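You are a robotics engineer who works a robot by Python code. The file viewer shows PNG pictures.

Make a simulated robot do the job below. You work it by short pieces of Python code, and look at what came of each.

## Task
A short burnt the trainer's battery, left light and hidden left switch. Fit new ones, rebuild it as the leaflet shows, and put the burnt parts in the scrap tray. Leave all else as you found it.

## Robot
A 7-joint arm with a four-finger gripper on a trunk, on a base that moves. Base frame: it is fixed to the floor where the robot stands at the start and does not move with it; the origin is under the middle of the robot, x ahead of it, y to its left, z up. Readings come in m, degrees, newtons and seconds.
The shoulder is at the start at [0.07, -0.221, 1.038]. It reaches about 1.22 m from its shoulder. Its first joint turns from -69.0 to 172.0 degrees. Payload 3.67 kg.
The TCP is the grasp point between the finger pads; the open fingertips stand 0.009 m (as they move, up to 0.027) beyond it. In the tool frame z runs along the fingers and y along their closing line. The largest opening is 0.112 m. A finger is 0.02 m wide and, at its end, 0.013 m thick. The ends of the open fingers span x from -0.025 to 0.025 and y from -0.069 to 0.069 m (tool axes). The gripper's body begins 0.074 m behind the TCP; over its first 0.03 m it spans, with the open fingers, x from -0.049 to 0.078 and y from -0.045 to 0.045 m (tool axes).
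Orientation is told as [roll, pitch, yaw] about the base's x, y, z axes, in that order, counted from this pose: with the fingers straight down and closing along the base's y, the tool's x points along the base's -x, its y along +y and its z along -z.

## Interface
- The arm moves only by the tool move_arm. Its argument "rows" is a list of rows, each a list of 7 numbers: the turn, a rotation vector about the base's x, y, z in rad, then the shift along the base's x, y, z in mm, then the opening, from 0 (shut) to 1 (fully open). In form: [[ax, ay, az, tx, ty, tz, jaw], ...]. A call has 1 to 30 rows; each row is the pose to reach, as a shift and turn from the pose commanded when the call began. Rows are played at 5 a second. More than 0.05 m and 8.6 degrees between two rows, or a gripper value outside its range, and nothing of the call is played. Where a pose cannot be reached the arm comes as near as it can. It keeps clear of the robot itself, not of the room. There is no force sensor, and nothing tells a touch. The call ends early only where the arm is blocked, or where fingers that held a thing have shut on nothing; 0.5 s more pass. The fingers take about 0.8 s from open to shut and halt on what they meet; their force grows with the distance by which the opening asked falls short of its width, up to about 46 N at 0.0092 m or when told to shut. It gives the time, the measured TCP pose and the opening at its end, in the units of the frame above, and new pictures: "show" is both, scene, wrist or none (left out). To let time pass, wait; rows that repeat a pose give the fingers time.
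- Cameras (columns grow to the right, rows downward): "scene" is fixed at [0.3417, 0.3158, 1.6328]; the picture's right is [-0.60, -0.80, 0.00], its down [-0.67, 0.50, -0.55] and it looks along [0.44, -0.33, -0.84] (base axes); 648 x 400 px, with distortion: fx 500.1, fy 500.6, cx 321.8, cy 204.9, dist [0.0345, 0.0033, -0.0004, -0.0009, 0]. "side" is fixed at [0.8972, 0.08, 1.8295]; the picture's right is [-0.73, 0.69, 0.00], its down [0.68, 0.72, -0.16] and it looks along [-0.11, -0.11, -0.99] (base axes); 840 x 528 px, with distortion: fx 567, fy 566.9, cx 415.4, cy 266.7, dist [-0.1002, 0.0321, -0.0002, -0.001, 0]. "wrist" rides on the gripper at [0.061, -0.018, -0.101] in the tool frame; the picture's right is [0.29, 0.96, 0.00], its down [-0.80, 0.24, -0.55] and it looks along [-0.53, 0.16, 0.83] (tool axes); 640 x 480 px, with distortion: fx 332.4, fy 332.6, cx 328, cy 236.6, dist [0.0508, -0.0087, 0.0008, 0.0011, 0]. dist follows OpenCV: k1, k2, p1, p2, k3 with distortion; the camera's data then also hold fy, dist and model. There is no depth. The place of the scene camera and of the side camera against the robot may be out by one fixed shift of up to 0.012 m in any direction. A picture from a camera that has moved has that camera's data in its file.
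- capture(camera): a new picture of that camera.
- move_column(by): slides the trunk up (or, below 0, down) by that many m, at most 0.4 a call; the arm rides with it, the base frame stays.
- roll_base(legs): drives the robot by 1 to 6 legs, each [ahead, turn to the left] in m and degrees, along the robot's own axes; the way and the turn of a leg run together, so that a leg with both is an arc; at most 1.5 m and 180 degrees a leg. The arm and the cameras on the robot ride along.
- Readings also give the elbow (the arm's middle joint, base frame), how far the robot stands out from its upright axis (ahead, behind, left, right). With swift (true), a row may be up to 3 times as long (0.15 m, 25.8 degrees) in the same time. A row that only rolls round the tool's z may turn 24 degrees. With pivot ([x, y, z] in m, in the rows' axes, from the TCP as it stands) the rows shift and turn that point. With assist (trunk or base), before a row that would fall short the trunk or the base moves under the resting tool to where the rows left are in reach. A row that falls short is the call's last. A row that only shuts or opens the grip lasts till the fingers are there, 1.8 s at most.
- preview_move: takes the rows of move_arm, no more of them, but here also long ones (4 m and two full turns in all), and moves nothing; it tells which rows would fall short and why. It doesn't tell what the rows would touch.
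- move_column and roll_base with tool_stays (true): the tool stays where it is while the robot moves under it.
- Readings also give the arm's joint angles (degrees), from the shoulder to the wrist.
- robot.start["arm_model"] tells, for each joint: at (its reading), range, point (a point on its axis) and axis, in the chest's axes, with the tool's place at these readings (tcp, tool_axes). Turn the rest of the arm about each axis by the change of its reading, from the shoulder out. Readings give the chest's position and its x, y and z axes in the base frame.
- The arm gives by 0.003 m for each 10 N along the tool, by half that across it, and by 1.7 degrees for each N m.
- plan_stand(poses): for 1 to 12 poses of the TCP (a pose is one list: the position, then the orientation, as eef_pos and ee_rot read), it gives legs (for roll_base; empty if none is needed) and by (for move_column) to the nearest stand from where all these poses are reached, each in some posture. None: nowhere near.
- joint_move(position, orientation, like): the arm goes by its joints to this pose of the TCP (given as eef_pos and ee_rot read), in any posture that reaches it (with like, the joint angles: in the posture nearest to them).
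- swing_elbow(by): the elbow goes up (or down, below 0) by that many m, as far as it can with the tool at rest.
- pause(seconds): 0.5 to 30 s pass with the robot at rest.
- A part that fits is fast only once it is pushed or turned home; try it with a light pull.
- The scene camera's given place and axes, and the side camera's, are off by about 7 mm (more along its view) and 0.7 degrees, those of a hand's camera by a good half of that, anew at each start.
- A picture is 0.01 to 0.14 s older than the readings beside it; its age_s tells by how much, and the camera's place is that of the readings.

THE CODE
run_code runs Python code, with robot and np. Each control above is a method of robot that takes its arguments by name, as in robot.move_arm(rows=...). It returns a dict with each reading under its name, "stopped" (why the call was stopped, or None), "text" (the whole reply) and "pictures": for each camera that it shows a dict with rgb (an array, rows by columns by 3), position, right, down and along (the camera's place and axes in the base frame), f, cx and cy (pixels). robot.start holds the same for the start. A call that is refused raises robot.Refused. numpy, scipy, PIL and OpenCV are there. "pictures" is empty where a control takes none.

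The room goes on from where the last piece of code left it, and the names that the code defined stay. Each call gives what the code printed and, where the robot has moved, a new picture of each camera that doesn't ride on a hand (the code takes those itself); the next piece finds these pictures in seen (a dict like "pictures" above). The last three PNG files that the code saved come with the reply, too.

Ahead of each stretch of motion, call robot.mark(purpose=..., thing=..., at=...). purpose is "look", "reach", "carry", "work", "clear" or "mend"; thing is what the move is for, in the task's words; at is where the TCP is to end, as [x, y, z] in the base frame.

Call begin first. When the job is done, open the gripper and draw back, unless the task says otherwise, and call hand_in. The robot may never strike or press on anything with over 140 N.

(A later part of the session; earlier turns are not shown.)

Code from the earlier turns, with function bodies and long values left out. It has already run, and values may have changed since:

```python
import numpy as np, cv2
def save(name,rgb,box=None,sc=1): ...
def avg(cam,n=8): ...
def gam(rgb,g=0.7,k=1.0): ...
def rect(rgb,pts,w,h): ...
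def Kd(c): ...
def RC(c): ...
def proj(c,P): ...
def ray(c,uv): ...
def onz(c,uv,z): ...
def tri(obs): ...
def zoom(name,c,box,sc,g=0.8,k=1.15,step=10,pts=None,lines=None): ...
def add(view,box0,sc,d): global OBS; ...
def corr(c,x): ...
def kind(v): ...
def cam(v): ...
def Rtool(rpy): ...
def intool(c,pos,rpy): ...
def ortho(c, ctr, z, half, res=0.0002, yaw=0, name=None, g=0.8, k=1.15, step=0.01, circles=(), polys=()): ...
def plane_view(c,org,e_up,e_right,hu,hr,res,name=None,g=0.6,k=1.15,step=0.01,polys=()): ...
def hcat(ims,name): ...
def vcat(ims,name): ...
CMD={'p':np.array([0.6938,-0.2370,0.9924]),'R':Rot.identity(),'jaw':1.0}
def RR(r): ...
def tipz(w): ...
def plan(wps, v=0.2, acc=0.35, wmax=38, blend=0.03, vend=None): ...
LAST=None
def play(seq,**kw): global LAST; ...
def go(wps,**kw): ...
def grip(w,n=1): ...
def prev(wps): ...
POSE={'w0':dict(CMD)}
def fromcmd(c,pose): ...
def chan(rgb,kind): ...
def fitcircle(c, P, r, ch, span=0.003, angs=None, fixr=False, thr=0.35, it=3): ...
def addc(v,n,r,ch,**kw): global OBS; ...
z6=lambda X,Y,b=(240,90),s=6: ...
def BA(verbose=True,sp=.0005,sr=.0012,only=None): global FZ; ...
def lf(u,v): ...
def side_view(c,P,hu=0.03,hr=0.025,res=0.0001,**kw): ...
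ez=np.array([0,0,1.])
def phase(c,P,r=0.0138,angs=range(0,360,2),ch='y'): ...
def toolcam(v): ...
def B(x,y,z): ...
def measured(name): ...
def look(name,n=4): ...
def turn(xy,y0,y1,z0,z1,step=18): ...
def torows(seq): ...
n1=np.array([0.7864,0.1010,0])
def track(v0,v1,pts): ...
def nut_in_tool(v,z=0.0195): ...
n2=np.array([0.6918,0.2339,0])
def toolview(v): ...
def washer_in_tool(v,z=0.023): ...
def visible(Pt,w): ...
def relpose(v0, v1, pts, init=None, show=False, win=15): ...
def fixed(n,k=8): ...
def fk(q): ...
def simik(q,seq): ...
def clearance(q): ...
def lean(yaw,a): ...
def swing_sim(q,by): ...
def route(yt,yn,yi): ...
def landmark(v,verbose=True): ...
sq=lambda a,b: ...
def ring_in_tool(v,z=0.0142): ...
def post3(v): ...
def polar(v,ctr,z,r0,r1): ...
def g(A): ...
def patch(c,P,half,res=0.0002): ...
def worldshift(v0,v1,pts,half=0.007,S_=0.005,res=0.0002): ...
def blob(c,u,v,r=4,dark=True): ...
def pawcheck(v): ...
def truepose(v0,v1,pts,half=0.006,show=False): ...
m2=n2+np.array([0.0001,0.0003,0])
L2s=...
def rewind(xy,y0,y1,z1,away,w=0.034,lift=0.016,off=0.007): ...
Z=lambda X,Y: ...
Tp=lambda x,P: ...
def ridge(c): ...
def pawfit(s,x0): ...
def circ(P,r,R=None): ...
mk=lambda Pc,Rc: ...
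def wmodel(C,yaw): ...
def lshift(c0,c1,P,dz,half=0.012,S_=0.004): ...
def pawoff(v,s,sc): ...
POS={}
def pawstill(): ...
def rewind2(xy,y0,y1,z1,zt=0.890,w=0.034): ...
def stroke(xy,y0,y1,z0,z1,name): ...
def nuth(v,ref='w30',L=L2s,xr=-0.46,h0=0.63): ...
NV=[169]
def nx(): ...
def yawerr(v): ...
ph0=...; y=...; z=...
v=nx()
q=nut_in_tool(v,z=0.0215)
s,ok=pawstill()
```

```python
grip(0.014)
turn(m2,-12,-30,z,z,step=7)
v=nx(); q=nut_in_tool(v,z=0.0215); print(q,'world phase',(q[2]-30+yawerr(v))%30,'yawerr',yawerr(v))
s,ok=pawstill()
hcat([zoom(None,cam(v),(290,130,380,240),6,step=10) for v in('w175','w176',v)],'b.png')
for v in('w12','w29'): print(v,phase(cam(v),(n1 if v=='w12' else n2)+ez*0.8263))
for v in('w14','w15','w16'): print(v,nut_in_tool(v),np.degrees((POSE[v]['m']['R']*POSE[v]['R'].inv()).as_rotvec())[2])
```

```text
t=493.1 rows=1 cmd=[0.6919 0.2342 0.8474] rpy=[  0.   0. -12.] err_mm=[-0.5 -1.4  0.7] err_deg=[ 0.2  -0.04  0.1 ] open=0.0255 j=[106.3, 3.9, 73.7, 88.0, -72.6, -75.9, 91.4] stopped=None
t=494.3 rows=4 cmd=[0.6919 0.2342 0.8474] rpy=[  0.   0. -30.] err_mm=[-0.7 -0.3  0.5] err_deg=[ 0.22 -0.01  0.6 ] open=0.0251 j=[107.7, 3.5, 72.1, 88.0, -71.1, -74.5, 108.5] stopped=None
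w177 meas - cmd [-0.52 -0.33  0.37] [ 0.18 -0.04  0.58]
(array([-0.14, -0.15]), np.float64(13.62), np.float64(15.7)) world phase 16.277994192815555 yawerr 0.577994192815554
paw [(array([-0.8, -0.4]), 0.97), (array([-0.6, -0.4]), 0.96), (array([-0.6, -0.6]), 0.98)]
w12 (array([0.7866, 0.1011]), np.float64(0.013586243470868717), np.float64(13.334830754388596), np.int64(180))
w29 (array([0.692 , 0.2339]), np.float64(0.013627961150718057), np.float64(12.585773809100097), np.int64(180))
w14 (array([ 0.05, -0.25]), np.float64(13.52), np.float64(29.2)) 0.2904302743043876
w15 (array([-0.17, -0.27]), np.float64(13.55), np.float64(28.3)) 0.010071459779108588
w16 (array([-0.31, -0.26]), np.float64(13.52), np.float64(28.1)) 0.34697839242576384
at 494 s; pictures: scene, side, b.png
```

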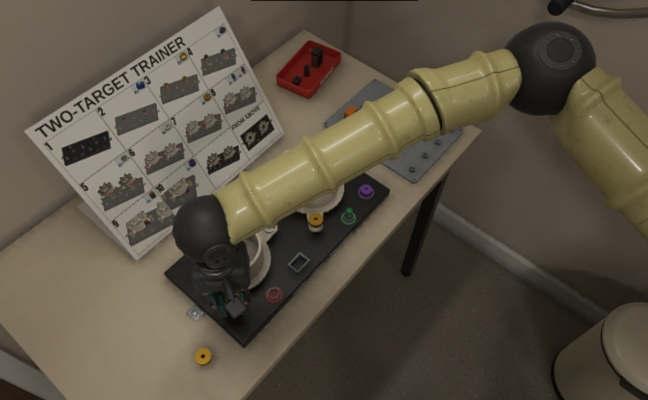

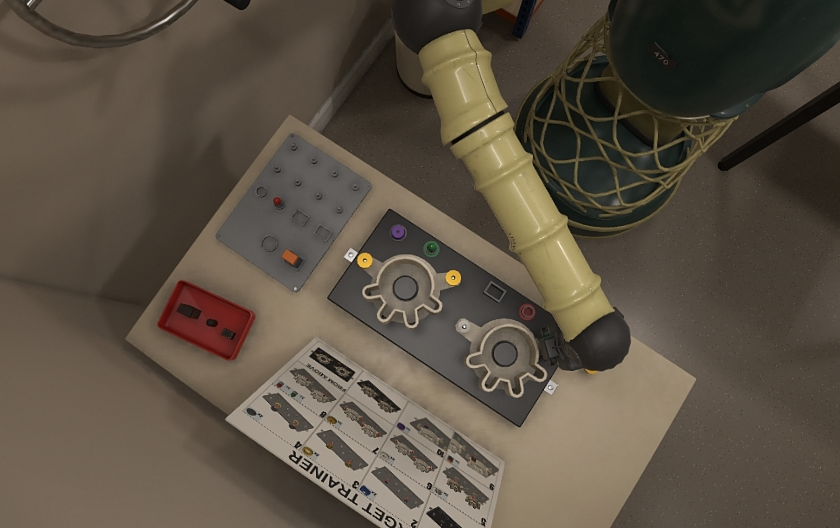

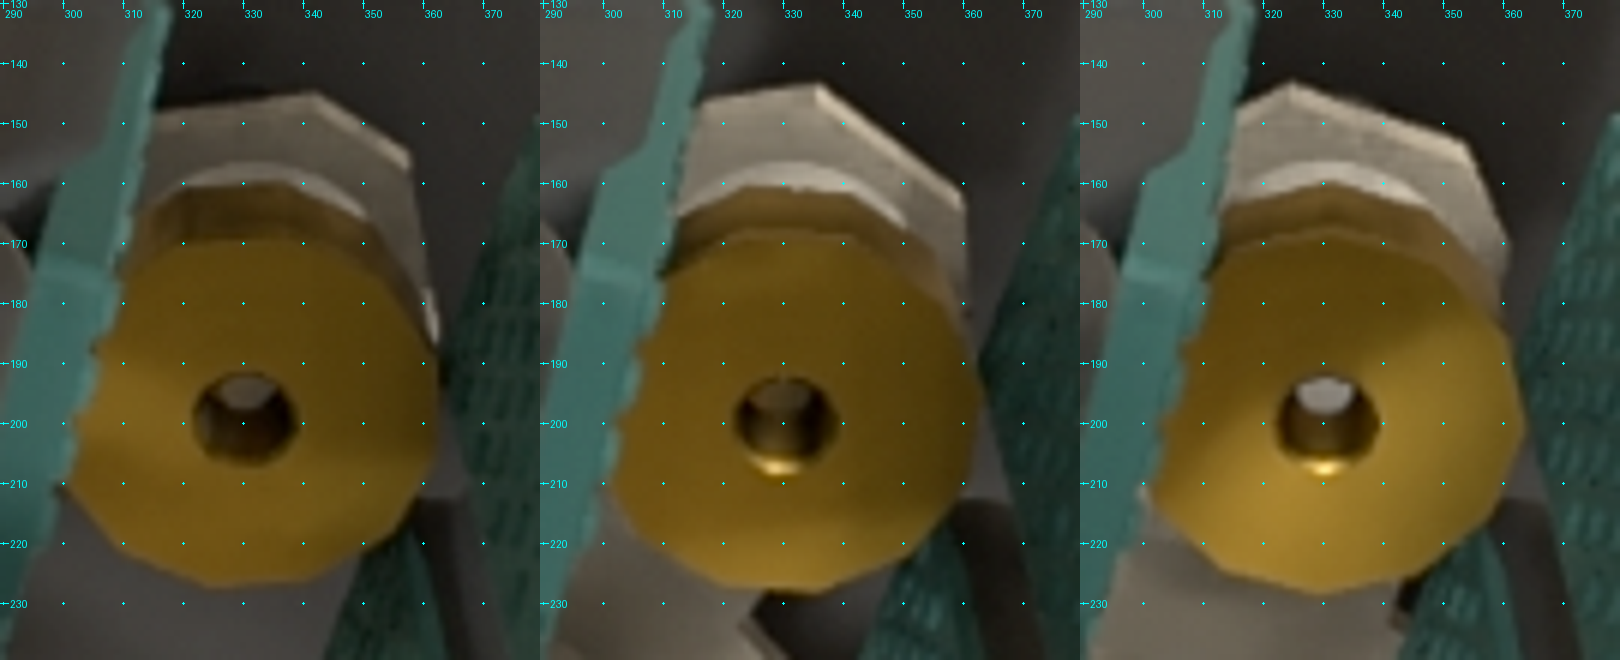

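```python
robot.mark(purpose='clear',thing='outer nut',at=[0.6919,0.2342,0.885])
grip(0.032); v=nx(); print(phase(cam(v),n2+ez*0.8263)); vo=v
pn1=POS['n1']+np.array([-0.0001,0.0,0]); m1=n1+np.array([0.0,0.0002,0])
robot.mark(purpose='reach',thing='nut for the inner stud',at=[float(pn1[0]),float(pn1[1]),0.795])
go([(m2+ez*0.868,None,None),(m2+np.array([-0.018,0.018,0.872]),None,None),(pn1+ez*0.85,73,0.036),(pn1+ez*0.7952,None,None)],v=0.14,acc=0.3,blend=0.01,wmax=41)
v=nx(); q=nut_in_tool(v,z=0.0215); print(q); assert np.abs(q[0]).max()<2.5
grip(0.019); v=nx(); print(nut_in_tool(v,z=0.0215))
assert 0.024<LAST['opening']<0.027
robot.mark(purpose='carry',thing='nut for the inner stud',at=[0.7864,0.1012,0.851])
seq=plan([(pn1+ez*0.82,None,None),(pn1+np.array([0.01,-0.02,0.912]),113,None),(m1+ez*0.915,223,None),(m1+ez*0.864,None,None)],v=0.15,acc=0.3,blend=0.016,wmax=41)
print(len(seq),min(clearance(x)[0] for x in simik(LAST['joint angles'],seq)))
play(seq); v=nx(); print(nut_in_tool(v,z=0.0215),nut_in_tool('w18'),nut_in_tool('w19'))
L4=[(328,342,0.8263),(308,298,0.8068),(166,248,0.797),(196,225,0.797),(510,210,0.8068),(585,246,0.8068),(590,288,0.856),(612,352,0.856),(552,284,0.856)]
truepose('w18',v,L4,show=True); truepose('w18','w19',L4)
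hcat([zoom(None,cam(a),(290,130,380,240),6,step=10) for a in('w13',vo,v)],'b.png')
```

```text
t=494.8 rows=1 cmd=[0.6919 0.2342 0.8474] rpy=[  0.   0. -30.] err_mm=[-0.5 -0.5  0.3] err_deg=[0.27 0.07 0.2 ] open=0.0321 j=[107.7, 3.5, 72.1, 88.0, -71.0, -74.4, 109.0] stopped=None
w178 meas - cmd [-0.58 -0.74 -0.21] [0.15 0.02 0.14]
(array([0.6908, 0.2338]), np.float64(0.013558005677874092), np.float64(16.355110597455873), np.int64(144))
t=499.1 rows=19 cmd=[0.6592 0.3214 0.7952] rpy=[ 0.  0. 73.] err_mm=[1.2 0.3 0. ] err_deg=[ 0.18  0.26 -0.1 ] open=0.0351 j=[97.8, -4.3, 78.7, 82.3, -80.4, -79.3, 12.0] stopped=None
w179 meas - cmd [0.19 0.49 0.9 ] [ 0.1   0.18 -0.11]
(array([-0.82, -0.54]), np.float64(13.39), np.float64(29.6))
t=499.6 rows=1 cmd=[0.6592 0.3214 0.7952] rpy=[ 0.  0. 73.] err_mm=[ 1.3  0.2 -0.3] err_deg=[ 0.18  0.26 -0.1 ] open=0.0252 j=[97.8, -4.3, 78.6, 82.3, -80.4, -79.3, 12.0] stopped=None
w180 meas - cmd [0.29 0.39 0.6 ] [ 0.09  0.17 -0.1 ]
(array([-0.67, -0.17]), np.float64(13.41), np.float64(28.6))
24 0.21068102366462452
t=504.9 rows=24 cmd=[0.7864 0.1012 0.864 ] rpy=[   0.    0. -137.] err_mm=[ 0.6 -3.   0.1] err_deg=[ 0.07  0.07 -0.3 ] open=0.0252 j=[95.0, 16.5, 88.4, 85.1, -85.1, -90.1, -154.2] stopped=None
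w181 meas - cmd [ 0.37 -2.41  0.59] [ 0.06  0.07 -0.3 ]
(array([-0.57, -0.27]), np.float64(13.5), np.float64(29.4)) (array([-0.44, -0.33]), np.float64(13.5), np.float64(28.9)) (array([ 0.1 , -0.87]), np.float64(13.61), np.float64(28.8))
[ 0.   0.1 -0.2 -0.2  0.8 -0.6 -0.1  0.3 -0.8 -0.6 -0.8 -0.9  0.1  0.3  0.6  0.3  0.   0.2]
w181 true tcp [0.7864 0.1001 0.8642] minus w18 [ 0.27 -1.51 16.83] rot [-0.03  0.04 -0.05] 9 9.0
w19 true tcp [0.7867 0.1011 0.8464] minus w18 [ 0.59 -0.48 -0.99] rot [ 0.02 -0.02 -0.14] 9 1.1
at 505 s; pictures: scene, side, b.png
```

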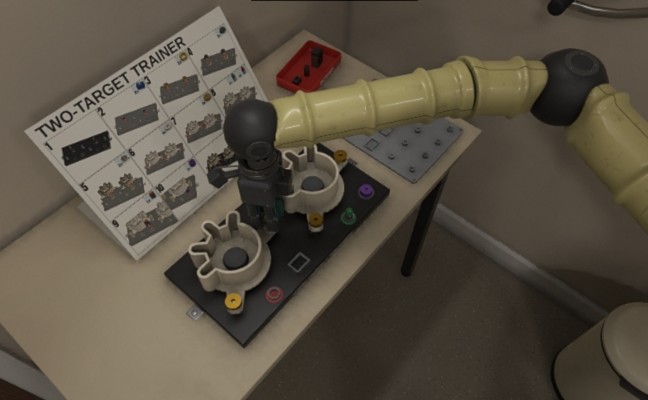

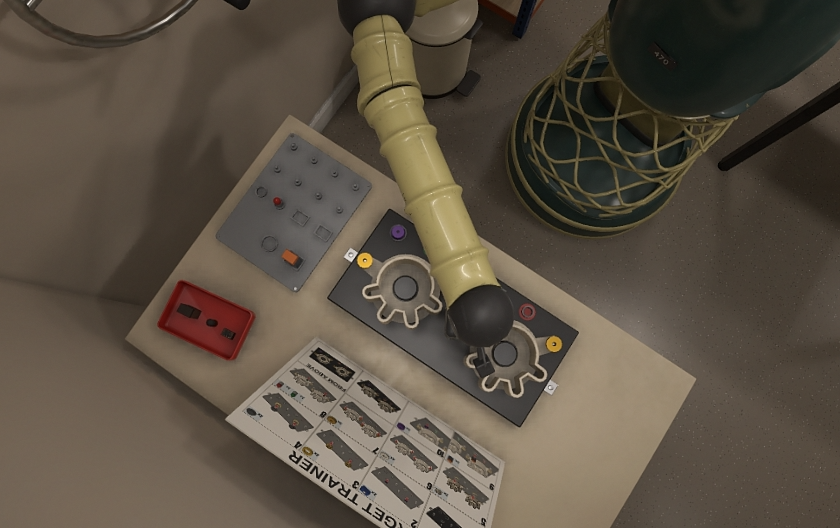

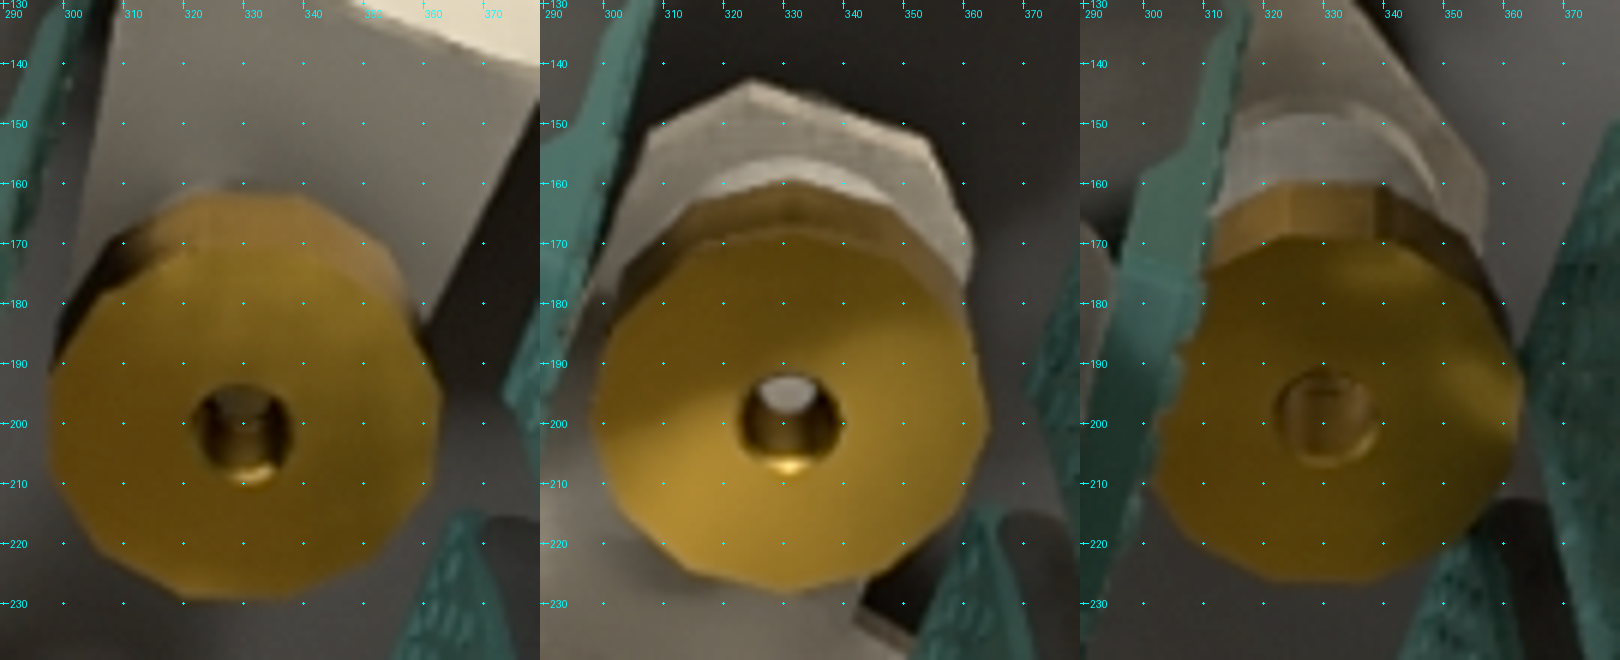

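```python
m1b=m1+np.array([-0.0003,0.0012,0])
go([(m1b+ez*0.861,None,None),(m1b+ez*0.8509,None,None)],v=0.02,blend=0.001)
v=nx(); h=nuth(v,'w18',L4,-0.44,0.67); assert h<4.6
robot.mark(purpose='work',thing='screw on the inner nut',at=[0.7864,0.1012,0.848])
m1=m1+np.array([0,0.0002,0])
turn(m1,223,-92,0.8503,0.8495,step=17)
v=nx(); print(nut_in_tool(v,z=0.0215)); s,ok=pawstill(); assert ok
grip(0.031); rewind2(m1,-92,208,0.8503,w=0.032); v=nx(); h=nuth(v,'w18',L4,-0.44,0.67)
s,ok=pawstill()
hcat([zoom(None,s,(360,240,600,420),4,step=20)]+[zoom(None,cam(v),(200,60,500,300),3,step=20)],'b.png')
```

```text
t=506.0 rows=4 cmd=[0.7861 0.1024 0.8509] rpy=[   0.    0. -137.] err_mm=[-0.1 -1.2  0.7] err_deg=[0.   0.14 0.1 ] open=0.0252 j=[94.6, 16.3, 87.6, 85.1, -85.5, -89.2, -154.5] stopped=None
w182 meas - cmd [-0.43 -0.71  1.16] [0.02 0.06 0.12]
w182 true tcp [0.7861 0.1014 0.8523] minus w18 [-0.11 -0.17  4.96] rot [-0.03  0.05 -0.06] 9 1.8
w182 (array([-0.52, -0.29]), np.float64(13.5), np.float64(29.3)) nut above home mm 3.84
t=510.3 rows=20 cmd=[0.7864 0.1014 0.8495] rpy=[  0.   0. -92.] err_mm=[-0.1 -0.7  3.1] err_deg=[ 0.1 -0.1 -0.1] open=0.0252 j=[103.0, 15.2, 75.7, 85.2, -76.5, -80.4, 159.4] stopped=None
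w183 meas - cmd [-0.19 -0.36  2.73] [ 0.06 -0.1  -0.1 ]
(array([-0.44, -0.28]), np.float64(13.55), np.float64(28.9))
paw [(array([-0.8, -0.4]), 0.97), (array([-0.6, -0.2]), 0.95), (array([-0.6, -0.6]), 0.98)]
t=510.9 rows=1 cmd=[0.7864 0.1014 0.8495] rpy=[  0.   0. -92.] err_mm=[ 1.4 -0.   0.1] err_deg=[ 0.09 -0.2  -0.1 ] open=0.0305 j=[102.9, 15.2, 75.7, 85.2, -76.5, -80.3, 159.5] stopped=None
t=516.3 rows=26 cmd=[0.7864 0.1014 0.8503] rpy=[   0.    0. -152.] err_mm=[ 0.3 -2.6  0.3] err_deg=[ 0.04  0.14 -0.1 ] open=0.0305 j=[93.4, 16.4, 89.1, 85.1, -86.7, -90.4, -139.3] stopped=None
w184 meas - cmd [ 0.64 -1.4   0.24] [-0.    0.08 -0.04]
w184 true tcp [0.7866 0.1005 0.8509] minus w18 [ 0.45 -1.11  3.58] rot [-0.09 -0.09  0.02] 5 4.3
w184 (array([-0.22, -1.51]), np.float64(13.58), np.float64(0.2)) nut above home mm 2.9
paw [(array([-0.8, -0.4]), 0.97), (array([-4.,  4.]), -0.03), (array([-0.6, -0.6]), 0.98)]
at 516 s; pictures: scene, side, b.png
```

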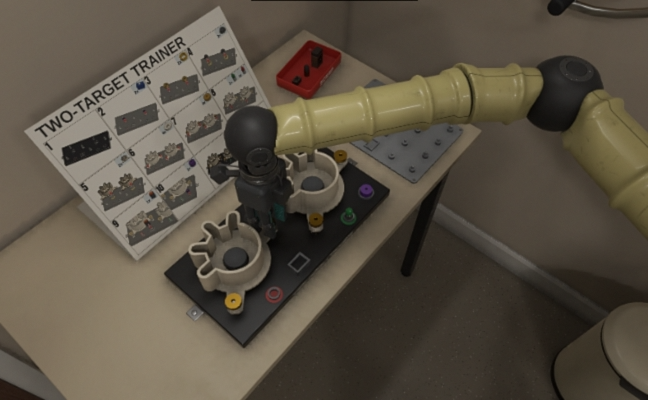

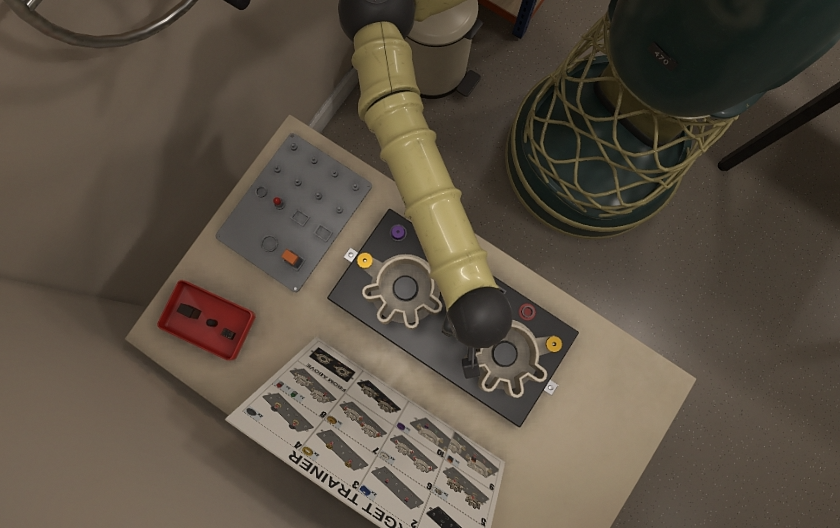

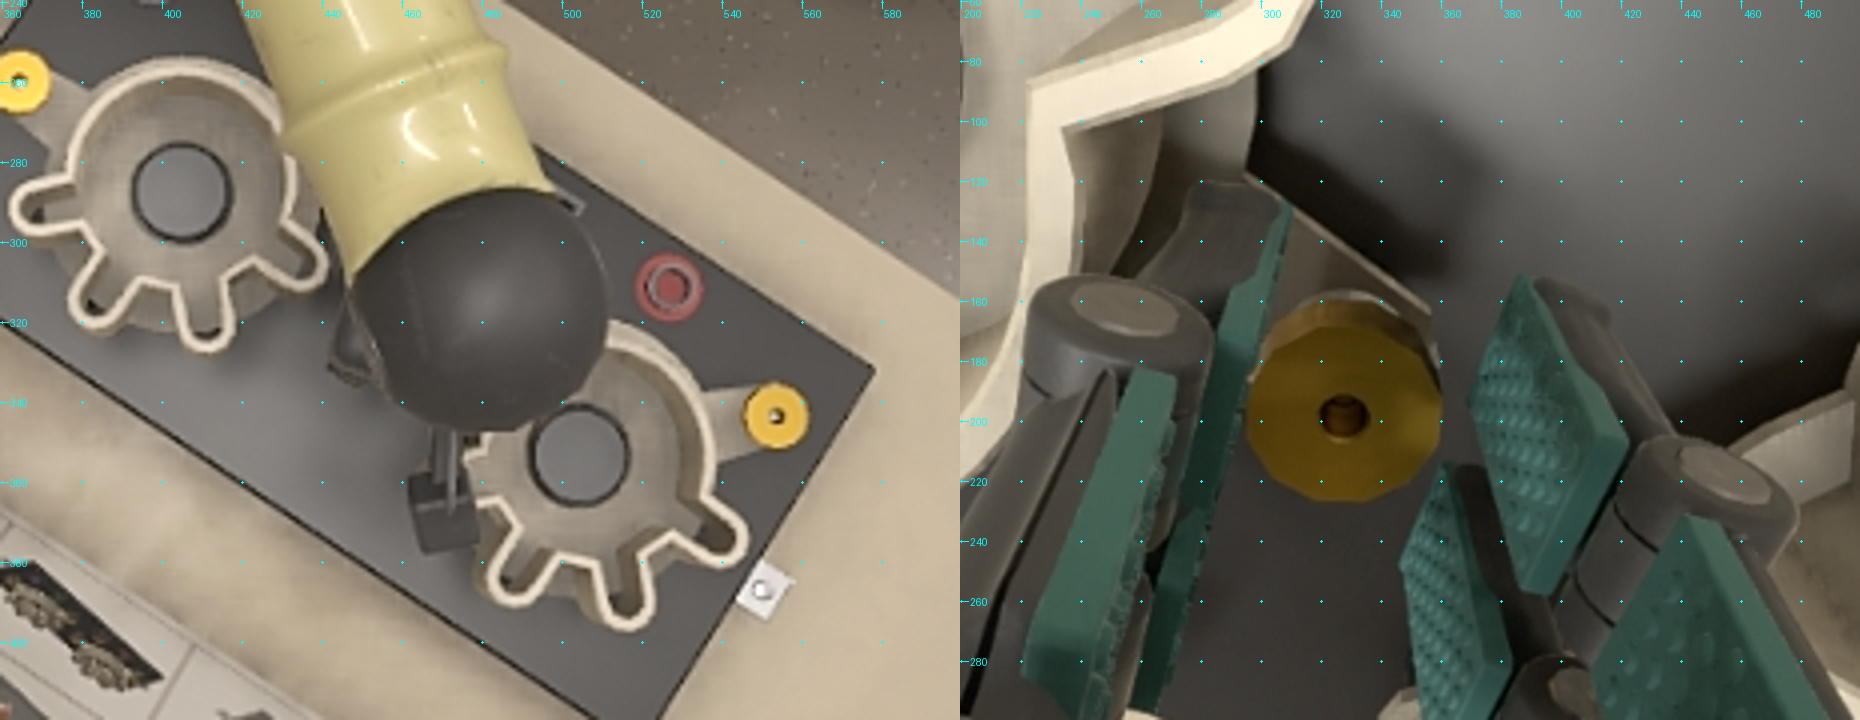

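```python
m1c=m1+np.array([-0.0002,0.0005,0]); z=0.8501
for k in range(3):
    grip(0.019); turn(m1,208,-92,z,z-0.0008,step=17); z-=0.00067
    v=nx(); print(nut_in_tool(v,z=0.0215),yawerr(v)); s,ok=pawstill(); assert ok and LAST['joint angles'][6]<171
    grip(0.0305); rewind2(m1c,-92,208,z+0.0001,w=0.034); v=nx(); h=nuth(v,'w18',L4,-0.44,0.67)
    s,ok=pawstill(); assert ok; print('pedal',clearance(LAST['joint angles']))
hcat([zoom(None,s,(360,240,600,420),4,step=20)]+[zoom(None,cam(v),(200,60,500,300),3,step=20)],'b.png')
```

```text
t=516.9 rows=1 cmd=[0.7864 0.1014 0.8503] rpy=[   0.    0. -152.] err_mm=[ 0.  -1.4  0.9] err_deg=[ 0.13  0.18 -0.1 ] open=0.0254 j=[93.4, 16.3, 89.1, 85.0, -86.6, -90.4, -139.3] stopped=None
t=521.1 rows=19 cmd=[0.7864 0.1014 0.8493] rpy=[  0.   0. -92.] err_mm=[ 0.4 -0.5  0.7] err_deg=[ 0.1 -0.   0.2] open=0.0254 j=[99.2, 15.9, 80.8, 85.1, -80.5, -84.1, 160.0] stopped=None
w185 meas - cmd [ 0.26 -0.55  0.77] [0.04 0.02 0.1 ]
(array([ 0.13, -0.14]), np.float64(13.63), np.float64(29.6)) 0.0963821528951884
paw [(array([-0.8, -0.4]), 0.97), (array([-0.6, -0.2]), 0.95), (array([-0.6, -0.6]), 0.98)]
t=521.6 rows=1 cmd=[0.7864 0.1014 0.8493] rpy=[  0.   0. -92.] err_mm=[ 0.3 -0.9  1. ] err_deg=[ 0.2  -0.01  0.1 ] open=0.0303 j=[99.2, 16.0, 80.8, 85.3, -80.5, -84.1, 160.0] stopped=None
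t=527.2 rows=26 cmd=[0.7862 0.1019 0.8495] rpy=[   0.    0. -152.] err_mm=[ 0.1 -0.   1.5] err_deg=[-0.05  0.09 -0.1 ] open=0.0344 j=[91.8, 16.3, 91.1, 85.1, -88.3, -91.8, -139.1] stopped=None
w186 meas - cmd [ 0.94 -0.42  1.11] [-0.04  0.06 -0.09]
w186 true tcp [0.7861 0.102  0.8509] minus w18 [-0.04  0.41  3.5 ] rot [-0.04 -0.04 -0.02] 5 3.8
w186 (array([-0.28, -0.41]), np.float64(13.53), np.float64(29.6)) nut above home mm 2.17
paw [(array([-0.8, -0.4]), 0.97), (array([ 4. , -3.6]), 0.05), (array([-0.6, -0.6]), 0.98)]
pedal (np.float64(0.21022728938334828), array([ 0.5795, -0.332 ,  1.0547]))
t=528.1 rows=1 cmd=[0.7862 0.1019 0.8495] rpy=[   0.    0. -152.] err_mm=[ 0.  -0.   1.2] err_deg=[-0.05  0.09 -0.1 ] open=0.0252 j=[91.9, 16.3, 91.1, 85.1, -88.3, -91.8, -139.1] stopped=None
t=532.3 rows=19 cmd=[0.7864 0.1014 0.8486] rpy=[  0.   0. -92.] err_mm=[ 0.5 -0.9  1.2] err_deg=[ 0.1 -0.  -0.2] open=0.0252 j=[95.4, 16.4, 86.2, 85.3, -84.6, -87.9, 160.7] stopped=None
w187 meas - cmd [-0.02 -1.11  1.04] [ 0.07 -0.05 -0.17]
(array([-0.33, -0.18]), np.float64(13.58), np.float64(29.8)) -0.16866521160972578
paw [(array([-0.8, -0.4]), 0.97), (array([-0.6, -0.2]), 0.95), (array([-0.6, -0.6]), 0.98)]
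t=532.8 rows=1 cmd=[0.7864 0.1014 0.8486] rpy=[  0.   0. -92.] err_mm=[ 0.9 -1.2  1.1] err_deg=[ 0.1 -0.  -0.2] open=0.0303 j=[95.4, 16.4, 86.1, 85.2, -84.6, -87.9, 160.7] stopped=None
t=538.5 rows=26 cmd=[0.7862 0.1019 0.8489] rpy=[   0.    0. -152.] err_mm=[ 0.2 -1.1  0.7] err_deg=[ 0.26  0.14 -0.  ] open=0.0341 j=[89.6, 16.4, 93.4, 85.3, -90.5, -93.1, -139.1] stopped=None
w188 meas - cmd [-0.01 -1.61  0.49] [ 0.18  0.05 -0.  ]
w188 true tcp [0.7856 0.1019 0.8492] minus w18 [-0.56  0.33  1.85] rot [-0.01 -0.03  0.  ] 4 2.2
w188 (array([-0.51,  0.2 ]), np.float64(13.59), np.float64(29.1)) nut above home mm 1.03
paw [(array([-0.8, -0.4]), 0.97), (array([ 4., -4.]), 0.03), (array([-0.6, -0.6]), 0.98)]
pedal (np.float64(0.2115092714044228), array([ 0.5795, -0.3329,  1.0366]))
t=539.2 rows=1 cmd=[0.7862 0.1019 0.8489] rpy=[   0.    0. -152.] err_mm=[ 0.5 -1.4  0.5] err_deg=[ 0.35  0.19 -0.  ] open=0.0255 j=[89.6, 16.4, 93.3, 85.3, -90.5, -93.0, -139.2] stopped=None
t=543.6 rows=19 cmd=[0.7864 0.1014 0.848 ] rpy=[  0.   0. -92.] err_mm=[ 0.5 -0.8  1.8] err_deg=[-0.  -0.1 -0.1] open=0.0252 j=[88.9, 16.3, 94.2, 85.3, -91.5, -93.8, 160.9] stopped=None
w189 meas - cmd [ 0.21 -0.68  1.87] [-0.03 -0.12 -0.03]
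(array([-0.79, -0.37]), np.float64(13.51), np.float64(0.1)) -0.033614005898637445
paw [(array([-0.8, -0.4]), 0.97), (array([-0.6, -0.2]), 0.96), (array([-0.6, -0.6]), 0.98)]
t=544.1 rows=1 cmd=[0.7864 0.1014 0.848 ] rpy=[  0.   0. -92.] err_mm=[ 0.9 -1.3  0.7] err_deg=[ 0.   0.  -0.2] open=0.0306 j=[88.9, 16.4, 94.2, 85.3, -91.5, -93.7, 160.9] stopped=None
t=549.6 rows=26 cmd=[0.7862 0.1019 0.8482] rpy=[   0.    0. -152.] err_mm=[ 0.4 -1.1  0.2] err_deg=[-0.14  0.04 -0.1 ] open=0.0338 j=[88.8, 16.2, 94.4, 85.1, -91.4, -94.1, -139.2] stopped=None
w190 meas - cmd [ 0.06 -0.71  0.41] [-0.08  0.04 -0.08]
w190 true tcp [0.7865 0.1019 0.8489] minus w18 [0.39 0.37 1.54] rot [-0.   -0.11 -0.03] 4 3.2
w190 (array([-0.05, -0.38]), np.float64(13.52), np.float64(1.1)) nut above home mm -0.03
paw [(array([-0.8, -0.4]), 0.97), (array([ 4. , -3.4]), 0.02), (array([-0.6, -0.6]), 0.97)]
pedal (np.float64(0.21366262830607896), array([ 0.5799, -0.3312,  1.0301]))
at 550 s; pictures: scene, side, b.png
```

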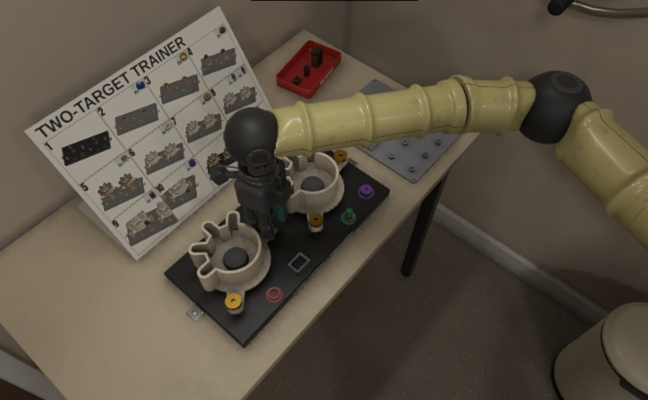

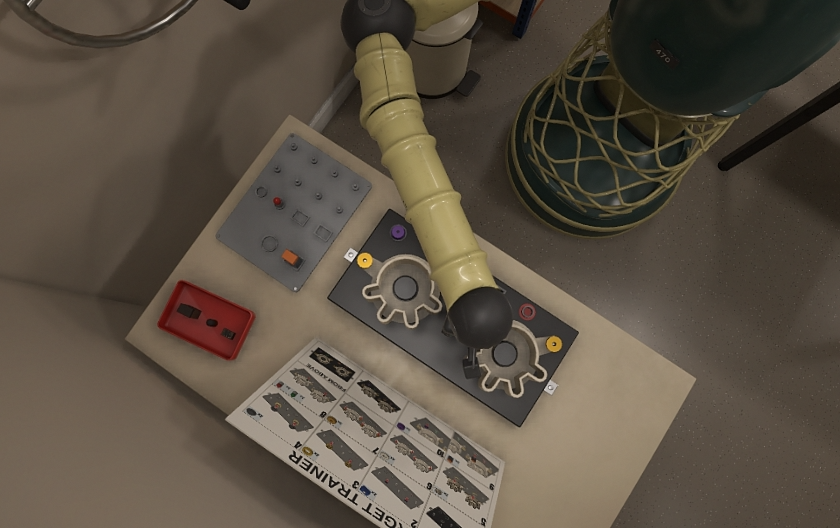

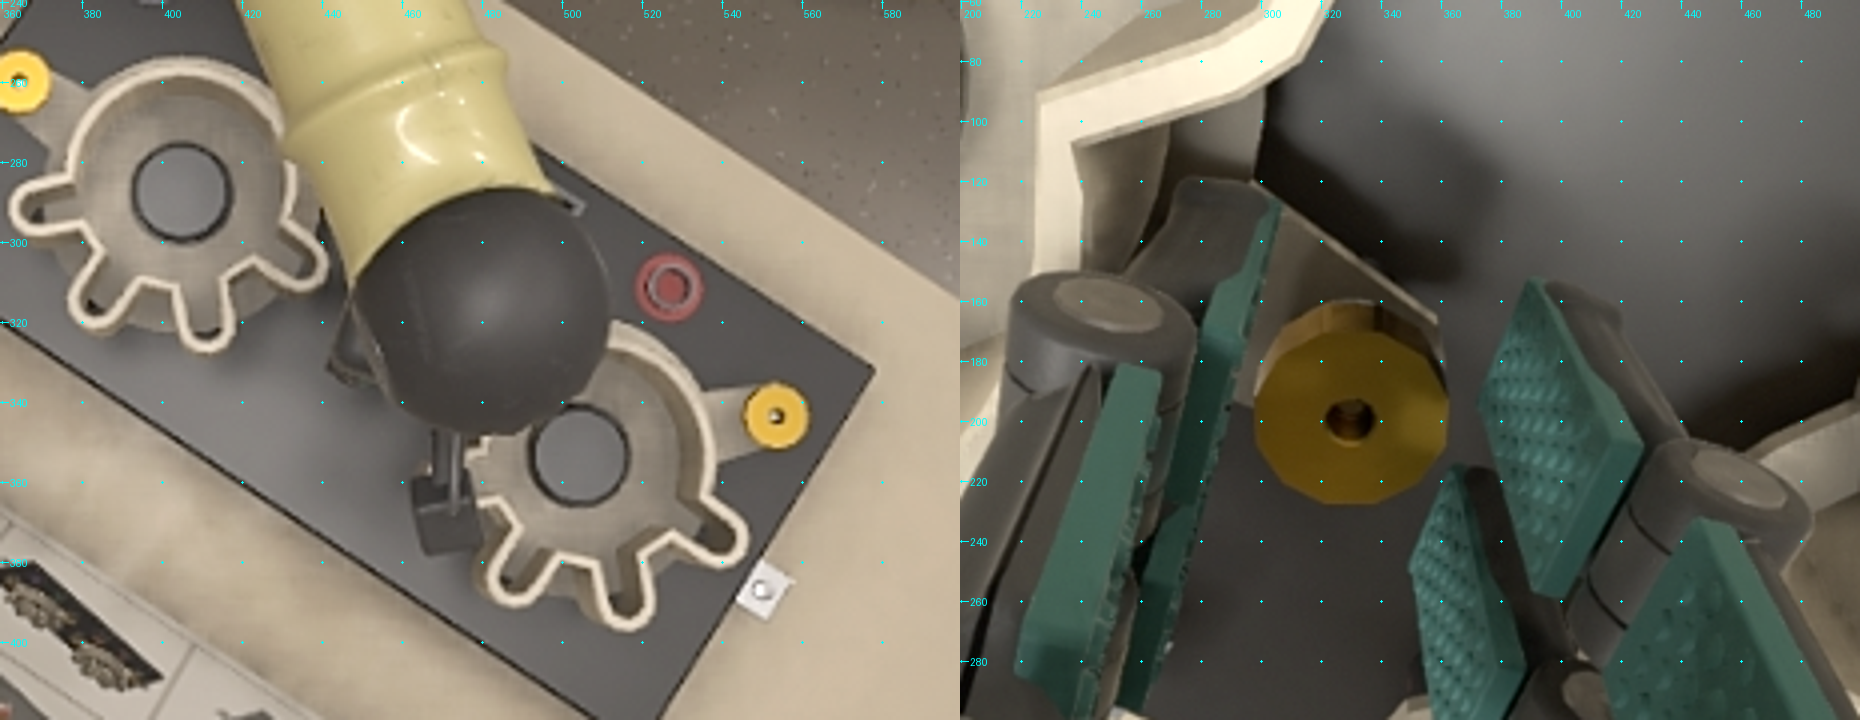

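```python
grip(0.017); y=208; ph0=0.0; z=0.8481
for st in(140,40,40,20,20,20,20):
    turn(m1,y,y-st,z,z-st/360*0.0008,step=14 if st>50 else 10); y-=st; z-=st/360*0.0008
    v=nx(); q=nut_in_tool(v,z=0.0215); dp=(q[2]-ph0+15)%30-15; print('yaw',y,q,'slip',round(dp,1),'yaw err',round(yawerr(v),2),'world',round((q[2]+y+yawerr(v))%30,1))
    if abs(dp)>3 or yawerr(v)>0.55: break
s,ok=pawstill()
hcat([zoom(None,cam(a),(290,130,380,240),6,step=10) for a in('w13',vo,v)],'b.png')
```

```text
t=550.4 rows=1 cmd=[0.7862 0.1019 0.8482] rpy=[   0.    0. -152.] err_mm=[ 0.5 -0.9  0. ] err_deg=[-0.05  0.09 -0.  ] open=0.0256 j=[88.8, 16.2, 94.4, 85.0, -91.4, -94.0, -139.3] stopped=None
t=553.4 rows=11 cmd=[0.7864 0.1014 0.8478] rpy=[ 0.  0. 68.] err_mm=[-0.3 -0.9  0.4] err_deg=[ 0.04  0.09 -0.2 ] open=0.0256 j=[89.9, 16.4, 92.9, 85.2, -90.3, -92.8, 1.0] stopped=None
w191 meas - cmd [-0.37 -0.99  0.22] [ 0.03  0.05 -0.23]
yaw 68 (array([-0.1 , -0.23]), np.float64(13.53), np.float64(0.4)) slip 0.4 yaw err -0.23 world 8.2
t=554.7 rows=5 cmd=[0.7864 0.1014 0.8477] rpy=[ 0.  0. 28.] err_mm=[-0.4 -1.1  0.6] err_deg=[ 0.05 -0.09 -0.  ] open=0.0256 j=[92.3, 16.4, 89.6, 85.3, -87.9, -90.5, 40.8] stopped=None
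w192 meas - cmd [-0.3  -1.37  0.8 ] [ 0.04 -0.08  0.08]
yaw 28 (array([-0.09, -0.2 ]), np.float64(13.54), np.float64(0.2)) slip 0.2 yaw err 0.08 world 28.3
t=556.2 rows=5 cmd=[0.7864 0.1014 0.8476] rpy=[  0.   0. -12.] err_mm=[-0.3 -0.9  0.6] err_deg=[0.12 0.08 0.3 ] open=0.0256 j=[92.9, 16.4, 88.7, 85.2, -87.1, -89.8, 80.5] stopped=None
w193 meas - cmd [-0.45 -0.37  1.13] [0.05 0.02 0.3 ]
yaw -12 (array([-0.16, -0.26]), np.float64(13.56), np.float64(0.6)) slip 0.6 yaw err 0.3 world 18.9
t=557.2 rows=3 cmd=[0.7864 0.1014 0.8476] rpy=[  0.   0. -32.] err_mm=[-0.1 -0.9  0.5] err_deg=[0.  0.  0.5] open=0.025 j=[93.1, 16.4, 88.5, 85.2, -87.0, -89.6, 100.3] stopped=None
w194 meas - cmd [ 0.18 -0.6   0.4 ] [ 0.01 -0.03  0.42]
yaw -32 (array([-0.4, -0.3]), np.float64(13.56), np.float64(2.0)) slip 2.0 yaw err 0.42 world 0.4
t=558.2 rows=3 cmd=[0.7864 0.1014 0.8475] rpy=[  0.   0. -52.] err_mm=[ 0.  -0.9  0.6] err_deg=[ 0.14 -0.02  0.3 ] open=0.0261 j=[93.2, 16.4, 88.6, 85.2, -86.9, -89.8, 120.3] stopped=None
w195 meas - cmd [-0.66 -0.73  0.86] [0.04 0.   0.34]
yaw -52 (array([-0.43, -0.25]), np.float64(13.5), np.float64(7.3)) slip 7.3 yaw err 0.34 world 15.6
paw [(array([-0.8, -0.4]), 0.97), (array([-0.6, -0.2]), 0.94), (array([-0.6, -0.6]), 0.98)]
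at 558 s; pictures: scene, side, b.png
```

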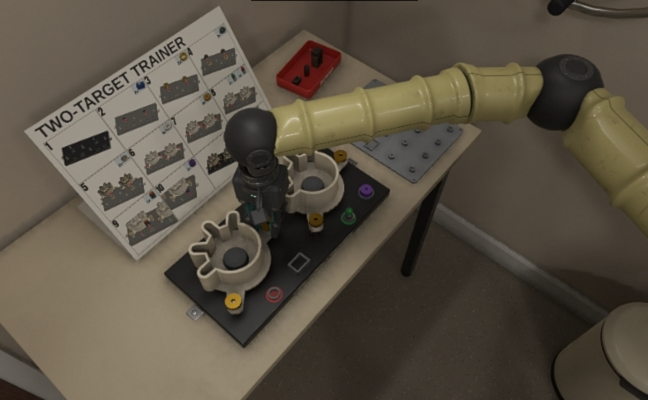

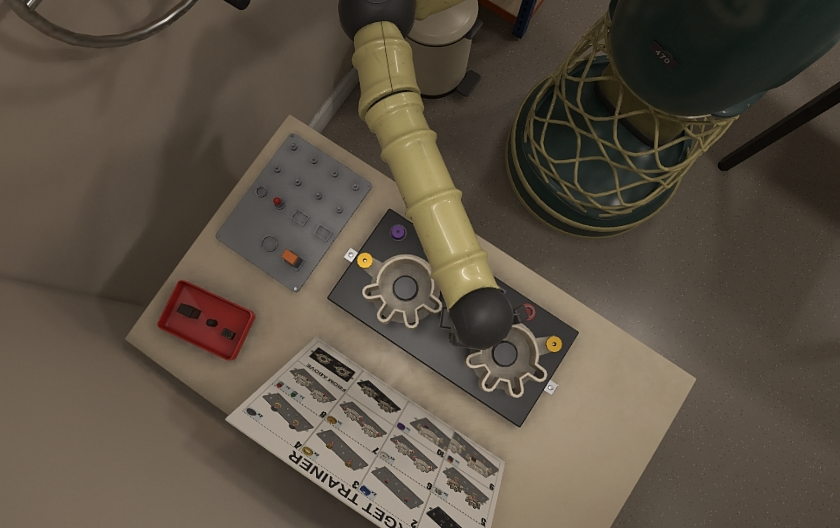

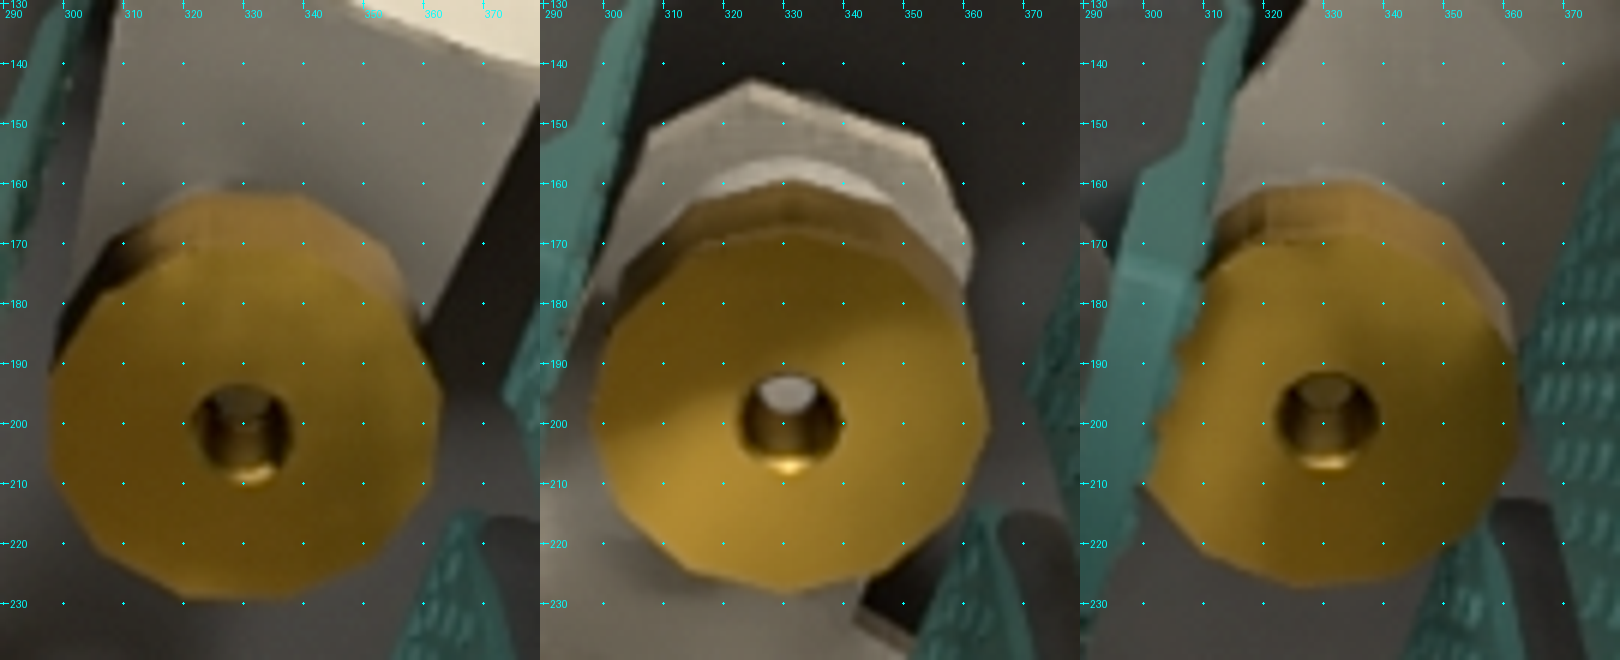

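```python
grip(0.014)
turn(m1,-52,-74,z,z,step=8)
v=nx(); q=nut_in_tool(v,z=0.0215); print(q,'world phase',(q[2]-74+yawerr(v))%30,'yawerr',yawerr(v))
s,ok=pawstill()
hcat([zoom(None,cam(a),(290,130,380,240),6,step=10) for a in('w13',v)],'b.png')
print(LAST['text'])
for i in range(1,12):
    a='w%d'%i
    if a in POSE: print(a,np.round(POSE[a]['p'],4),np.round(POSE[a]['m']['p'],4) if 'm' in POSE[a] else None,POSE[a]['R'].as_euler('xyz',degrees=True).round(1),round(POSE[a]['jaw']*.112,4),POSE[a]['read']['opening'],POSE[a]['read']['joint angles'])
for a in('w64','w65','w66','w67','w68'): print(a,POSE[a]['read']['joint angles'],clearance(POSE[a]['read']['joint angles']))
```

```text
t=558.5 rows=1 cmd=[0.7864 0.1014 0.8475] rpy=[  0.   0. -52.] err_mm=[ 0.  -0.9  0.6] err_deg=[0.  0.  0.3] open=0.0261 j=[93.2, 16.4, 88.6, 85.2, -86.9, -89.8, 120.5] stopped=None
t=559.8 rows=4 cmd=[0.7864 0.1014 0.8475] rpy=[  0.   0. -74.] err_mm=[ 0.  -1.   0.5] err_deg=[0.16 0.15 1.4 ] open=0.0256 j=[93.4, 16.4, 88.2, 85.2, -86.5, -89.3, 141.3] stopped=None
w196 meas - cmd [-0.13 -1.11  1.  ] [0.13 0.07 1.38]
(array([-0.38, -0.27]), np.float64(13.57), np.float64(20.9)) world phase 8.27843788748281 yawerr 1.378437887482812
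paw [(array([-0.8, -0.4]), 0.97), (array([-0.6, -0.2]), 0.95), (array([-0.6, -0.6]), 0.98)]
clock: 559.8
eef_pos: [0.7864, 0.1004, 0.848]
ee_rot: [-0.1, 0.2, -72.6]
opening: 0.0256
joint angles: [93.4, 16.4, 88.2, 85.2, -86.5, -89.3, 141.3]
elbow: [0.5815, -0.3338, 1.0731]
joints allow a turn about the tool's z of: [30.0, -310.0]
trunk travel left (down, up): [-0.493, 0.347]
robot x, y, heading: [-0.001, -0.0004, 0.0]
stands out: [0.84, 0.28, 0.3, 0.411]
chest position: [0.0005, 0.0003, 1.0447]
chest axes: [[1.0, 0.0001, -0.0002], [-0.0001, 1.0, 0.0002], [0.0002, -0.0002, 1.0]]
Traceback (most recent call last):
  File "code160", line 9, in <module>
    if a in POSE: print(a,np.round(POSE[a]['p'],4),np.round(POSE[a]['m']['p'],4) if 'm' in POSE[a] else None,POSE[a]['R'].as_euler('xyz',degrees=True).round(1),round(POSE[a]['jaw']*.112,4),POSE[a]['read']['opening'],POSE[a]['read']['joint angles'])
                                                                                                                                                                                             ~~~~~~~^^^^^^^^
KeyError: 'read'
at 560 s; pictures: scene, side, b.png
```

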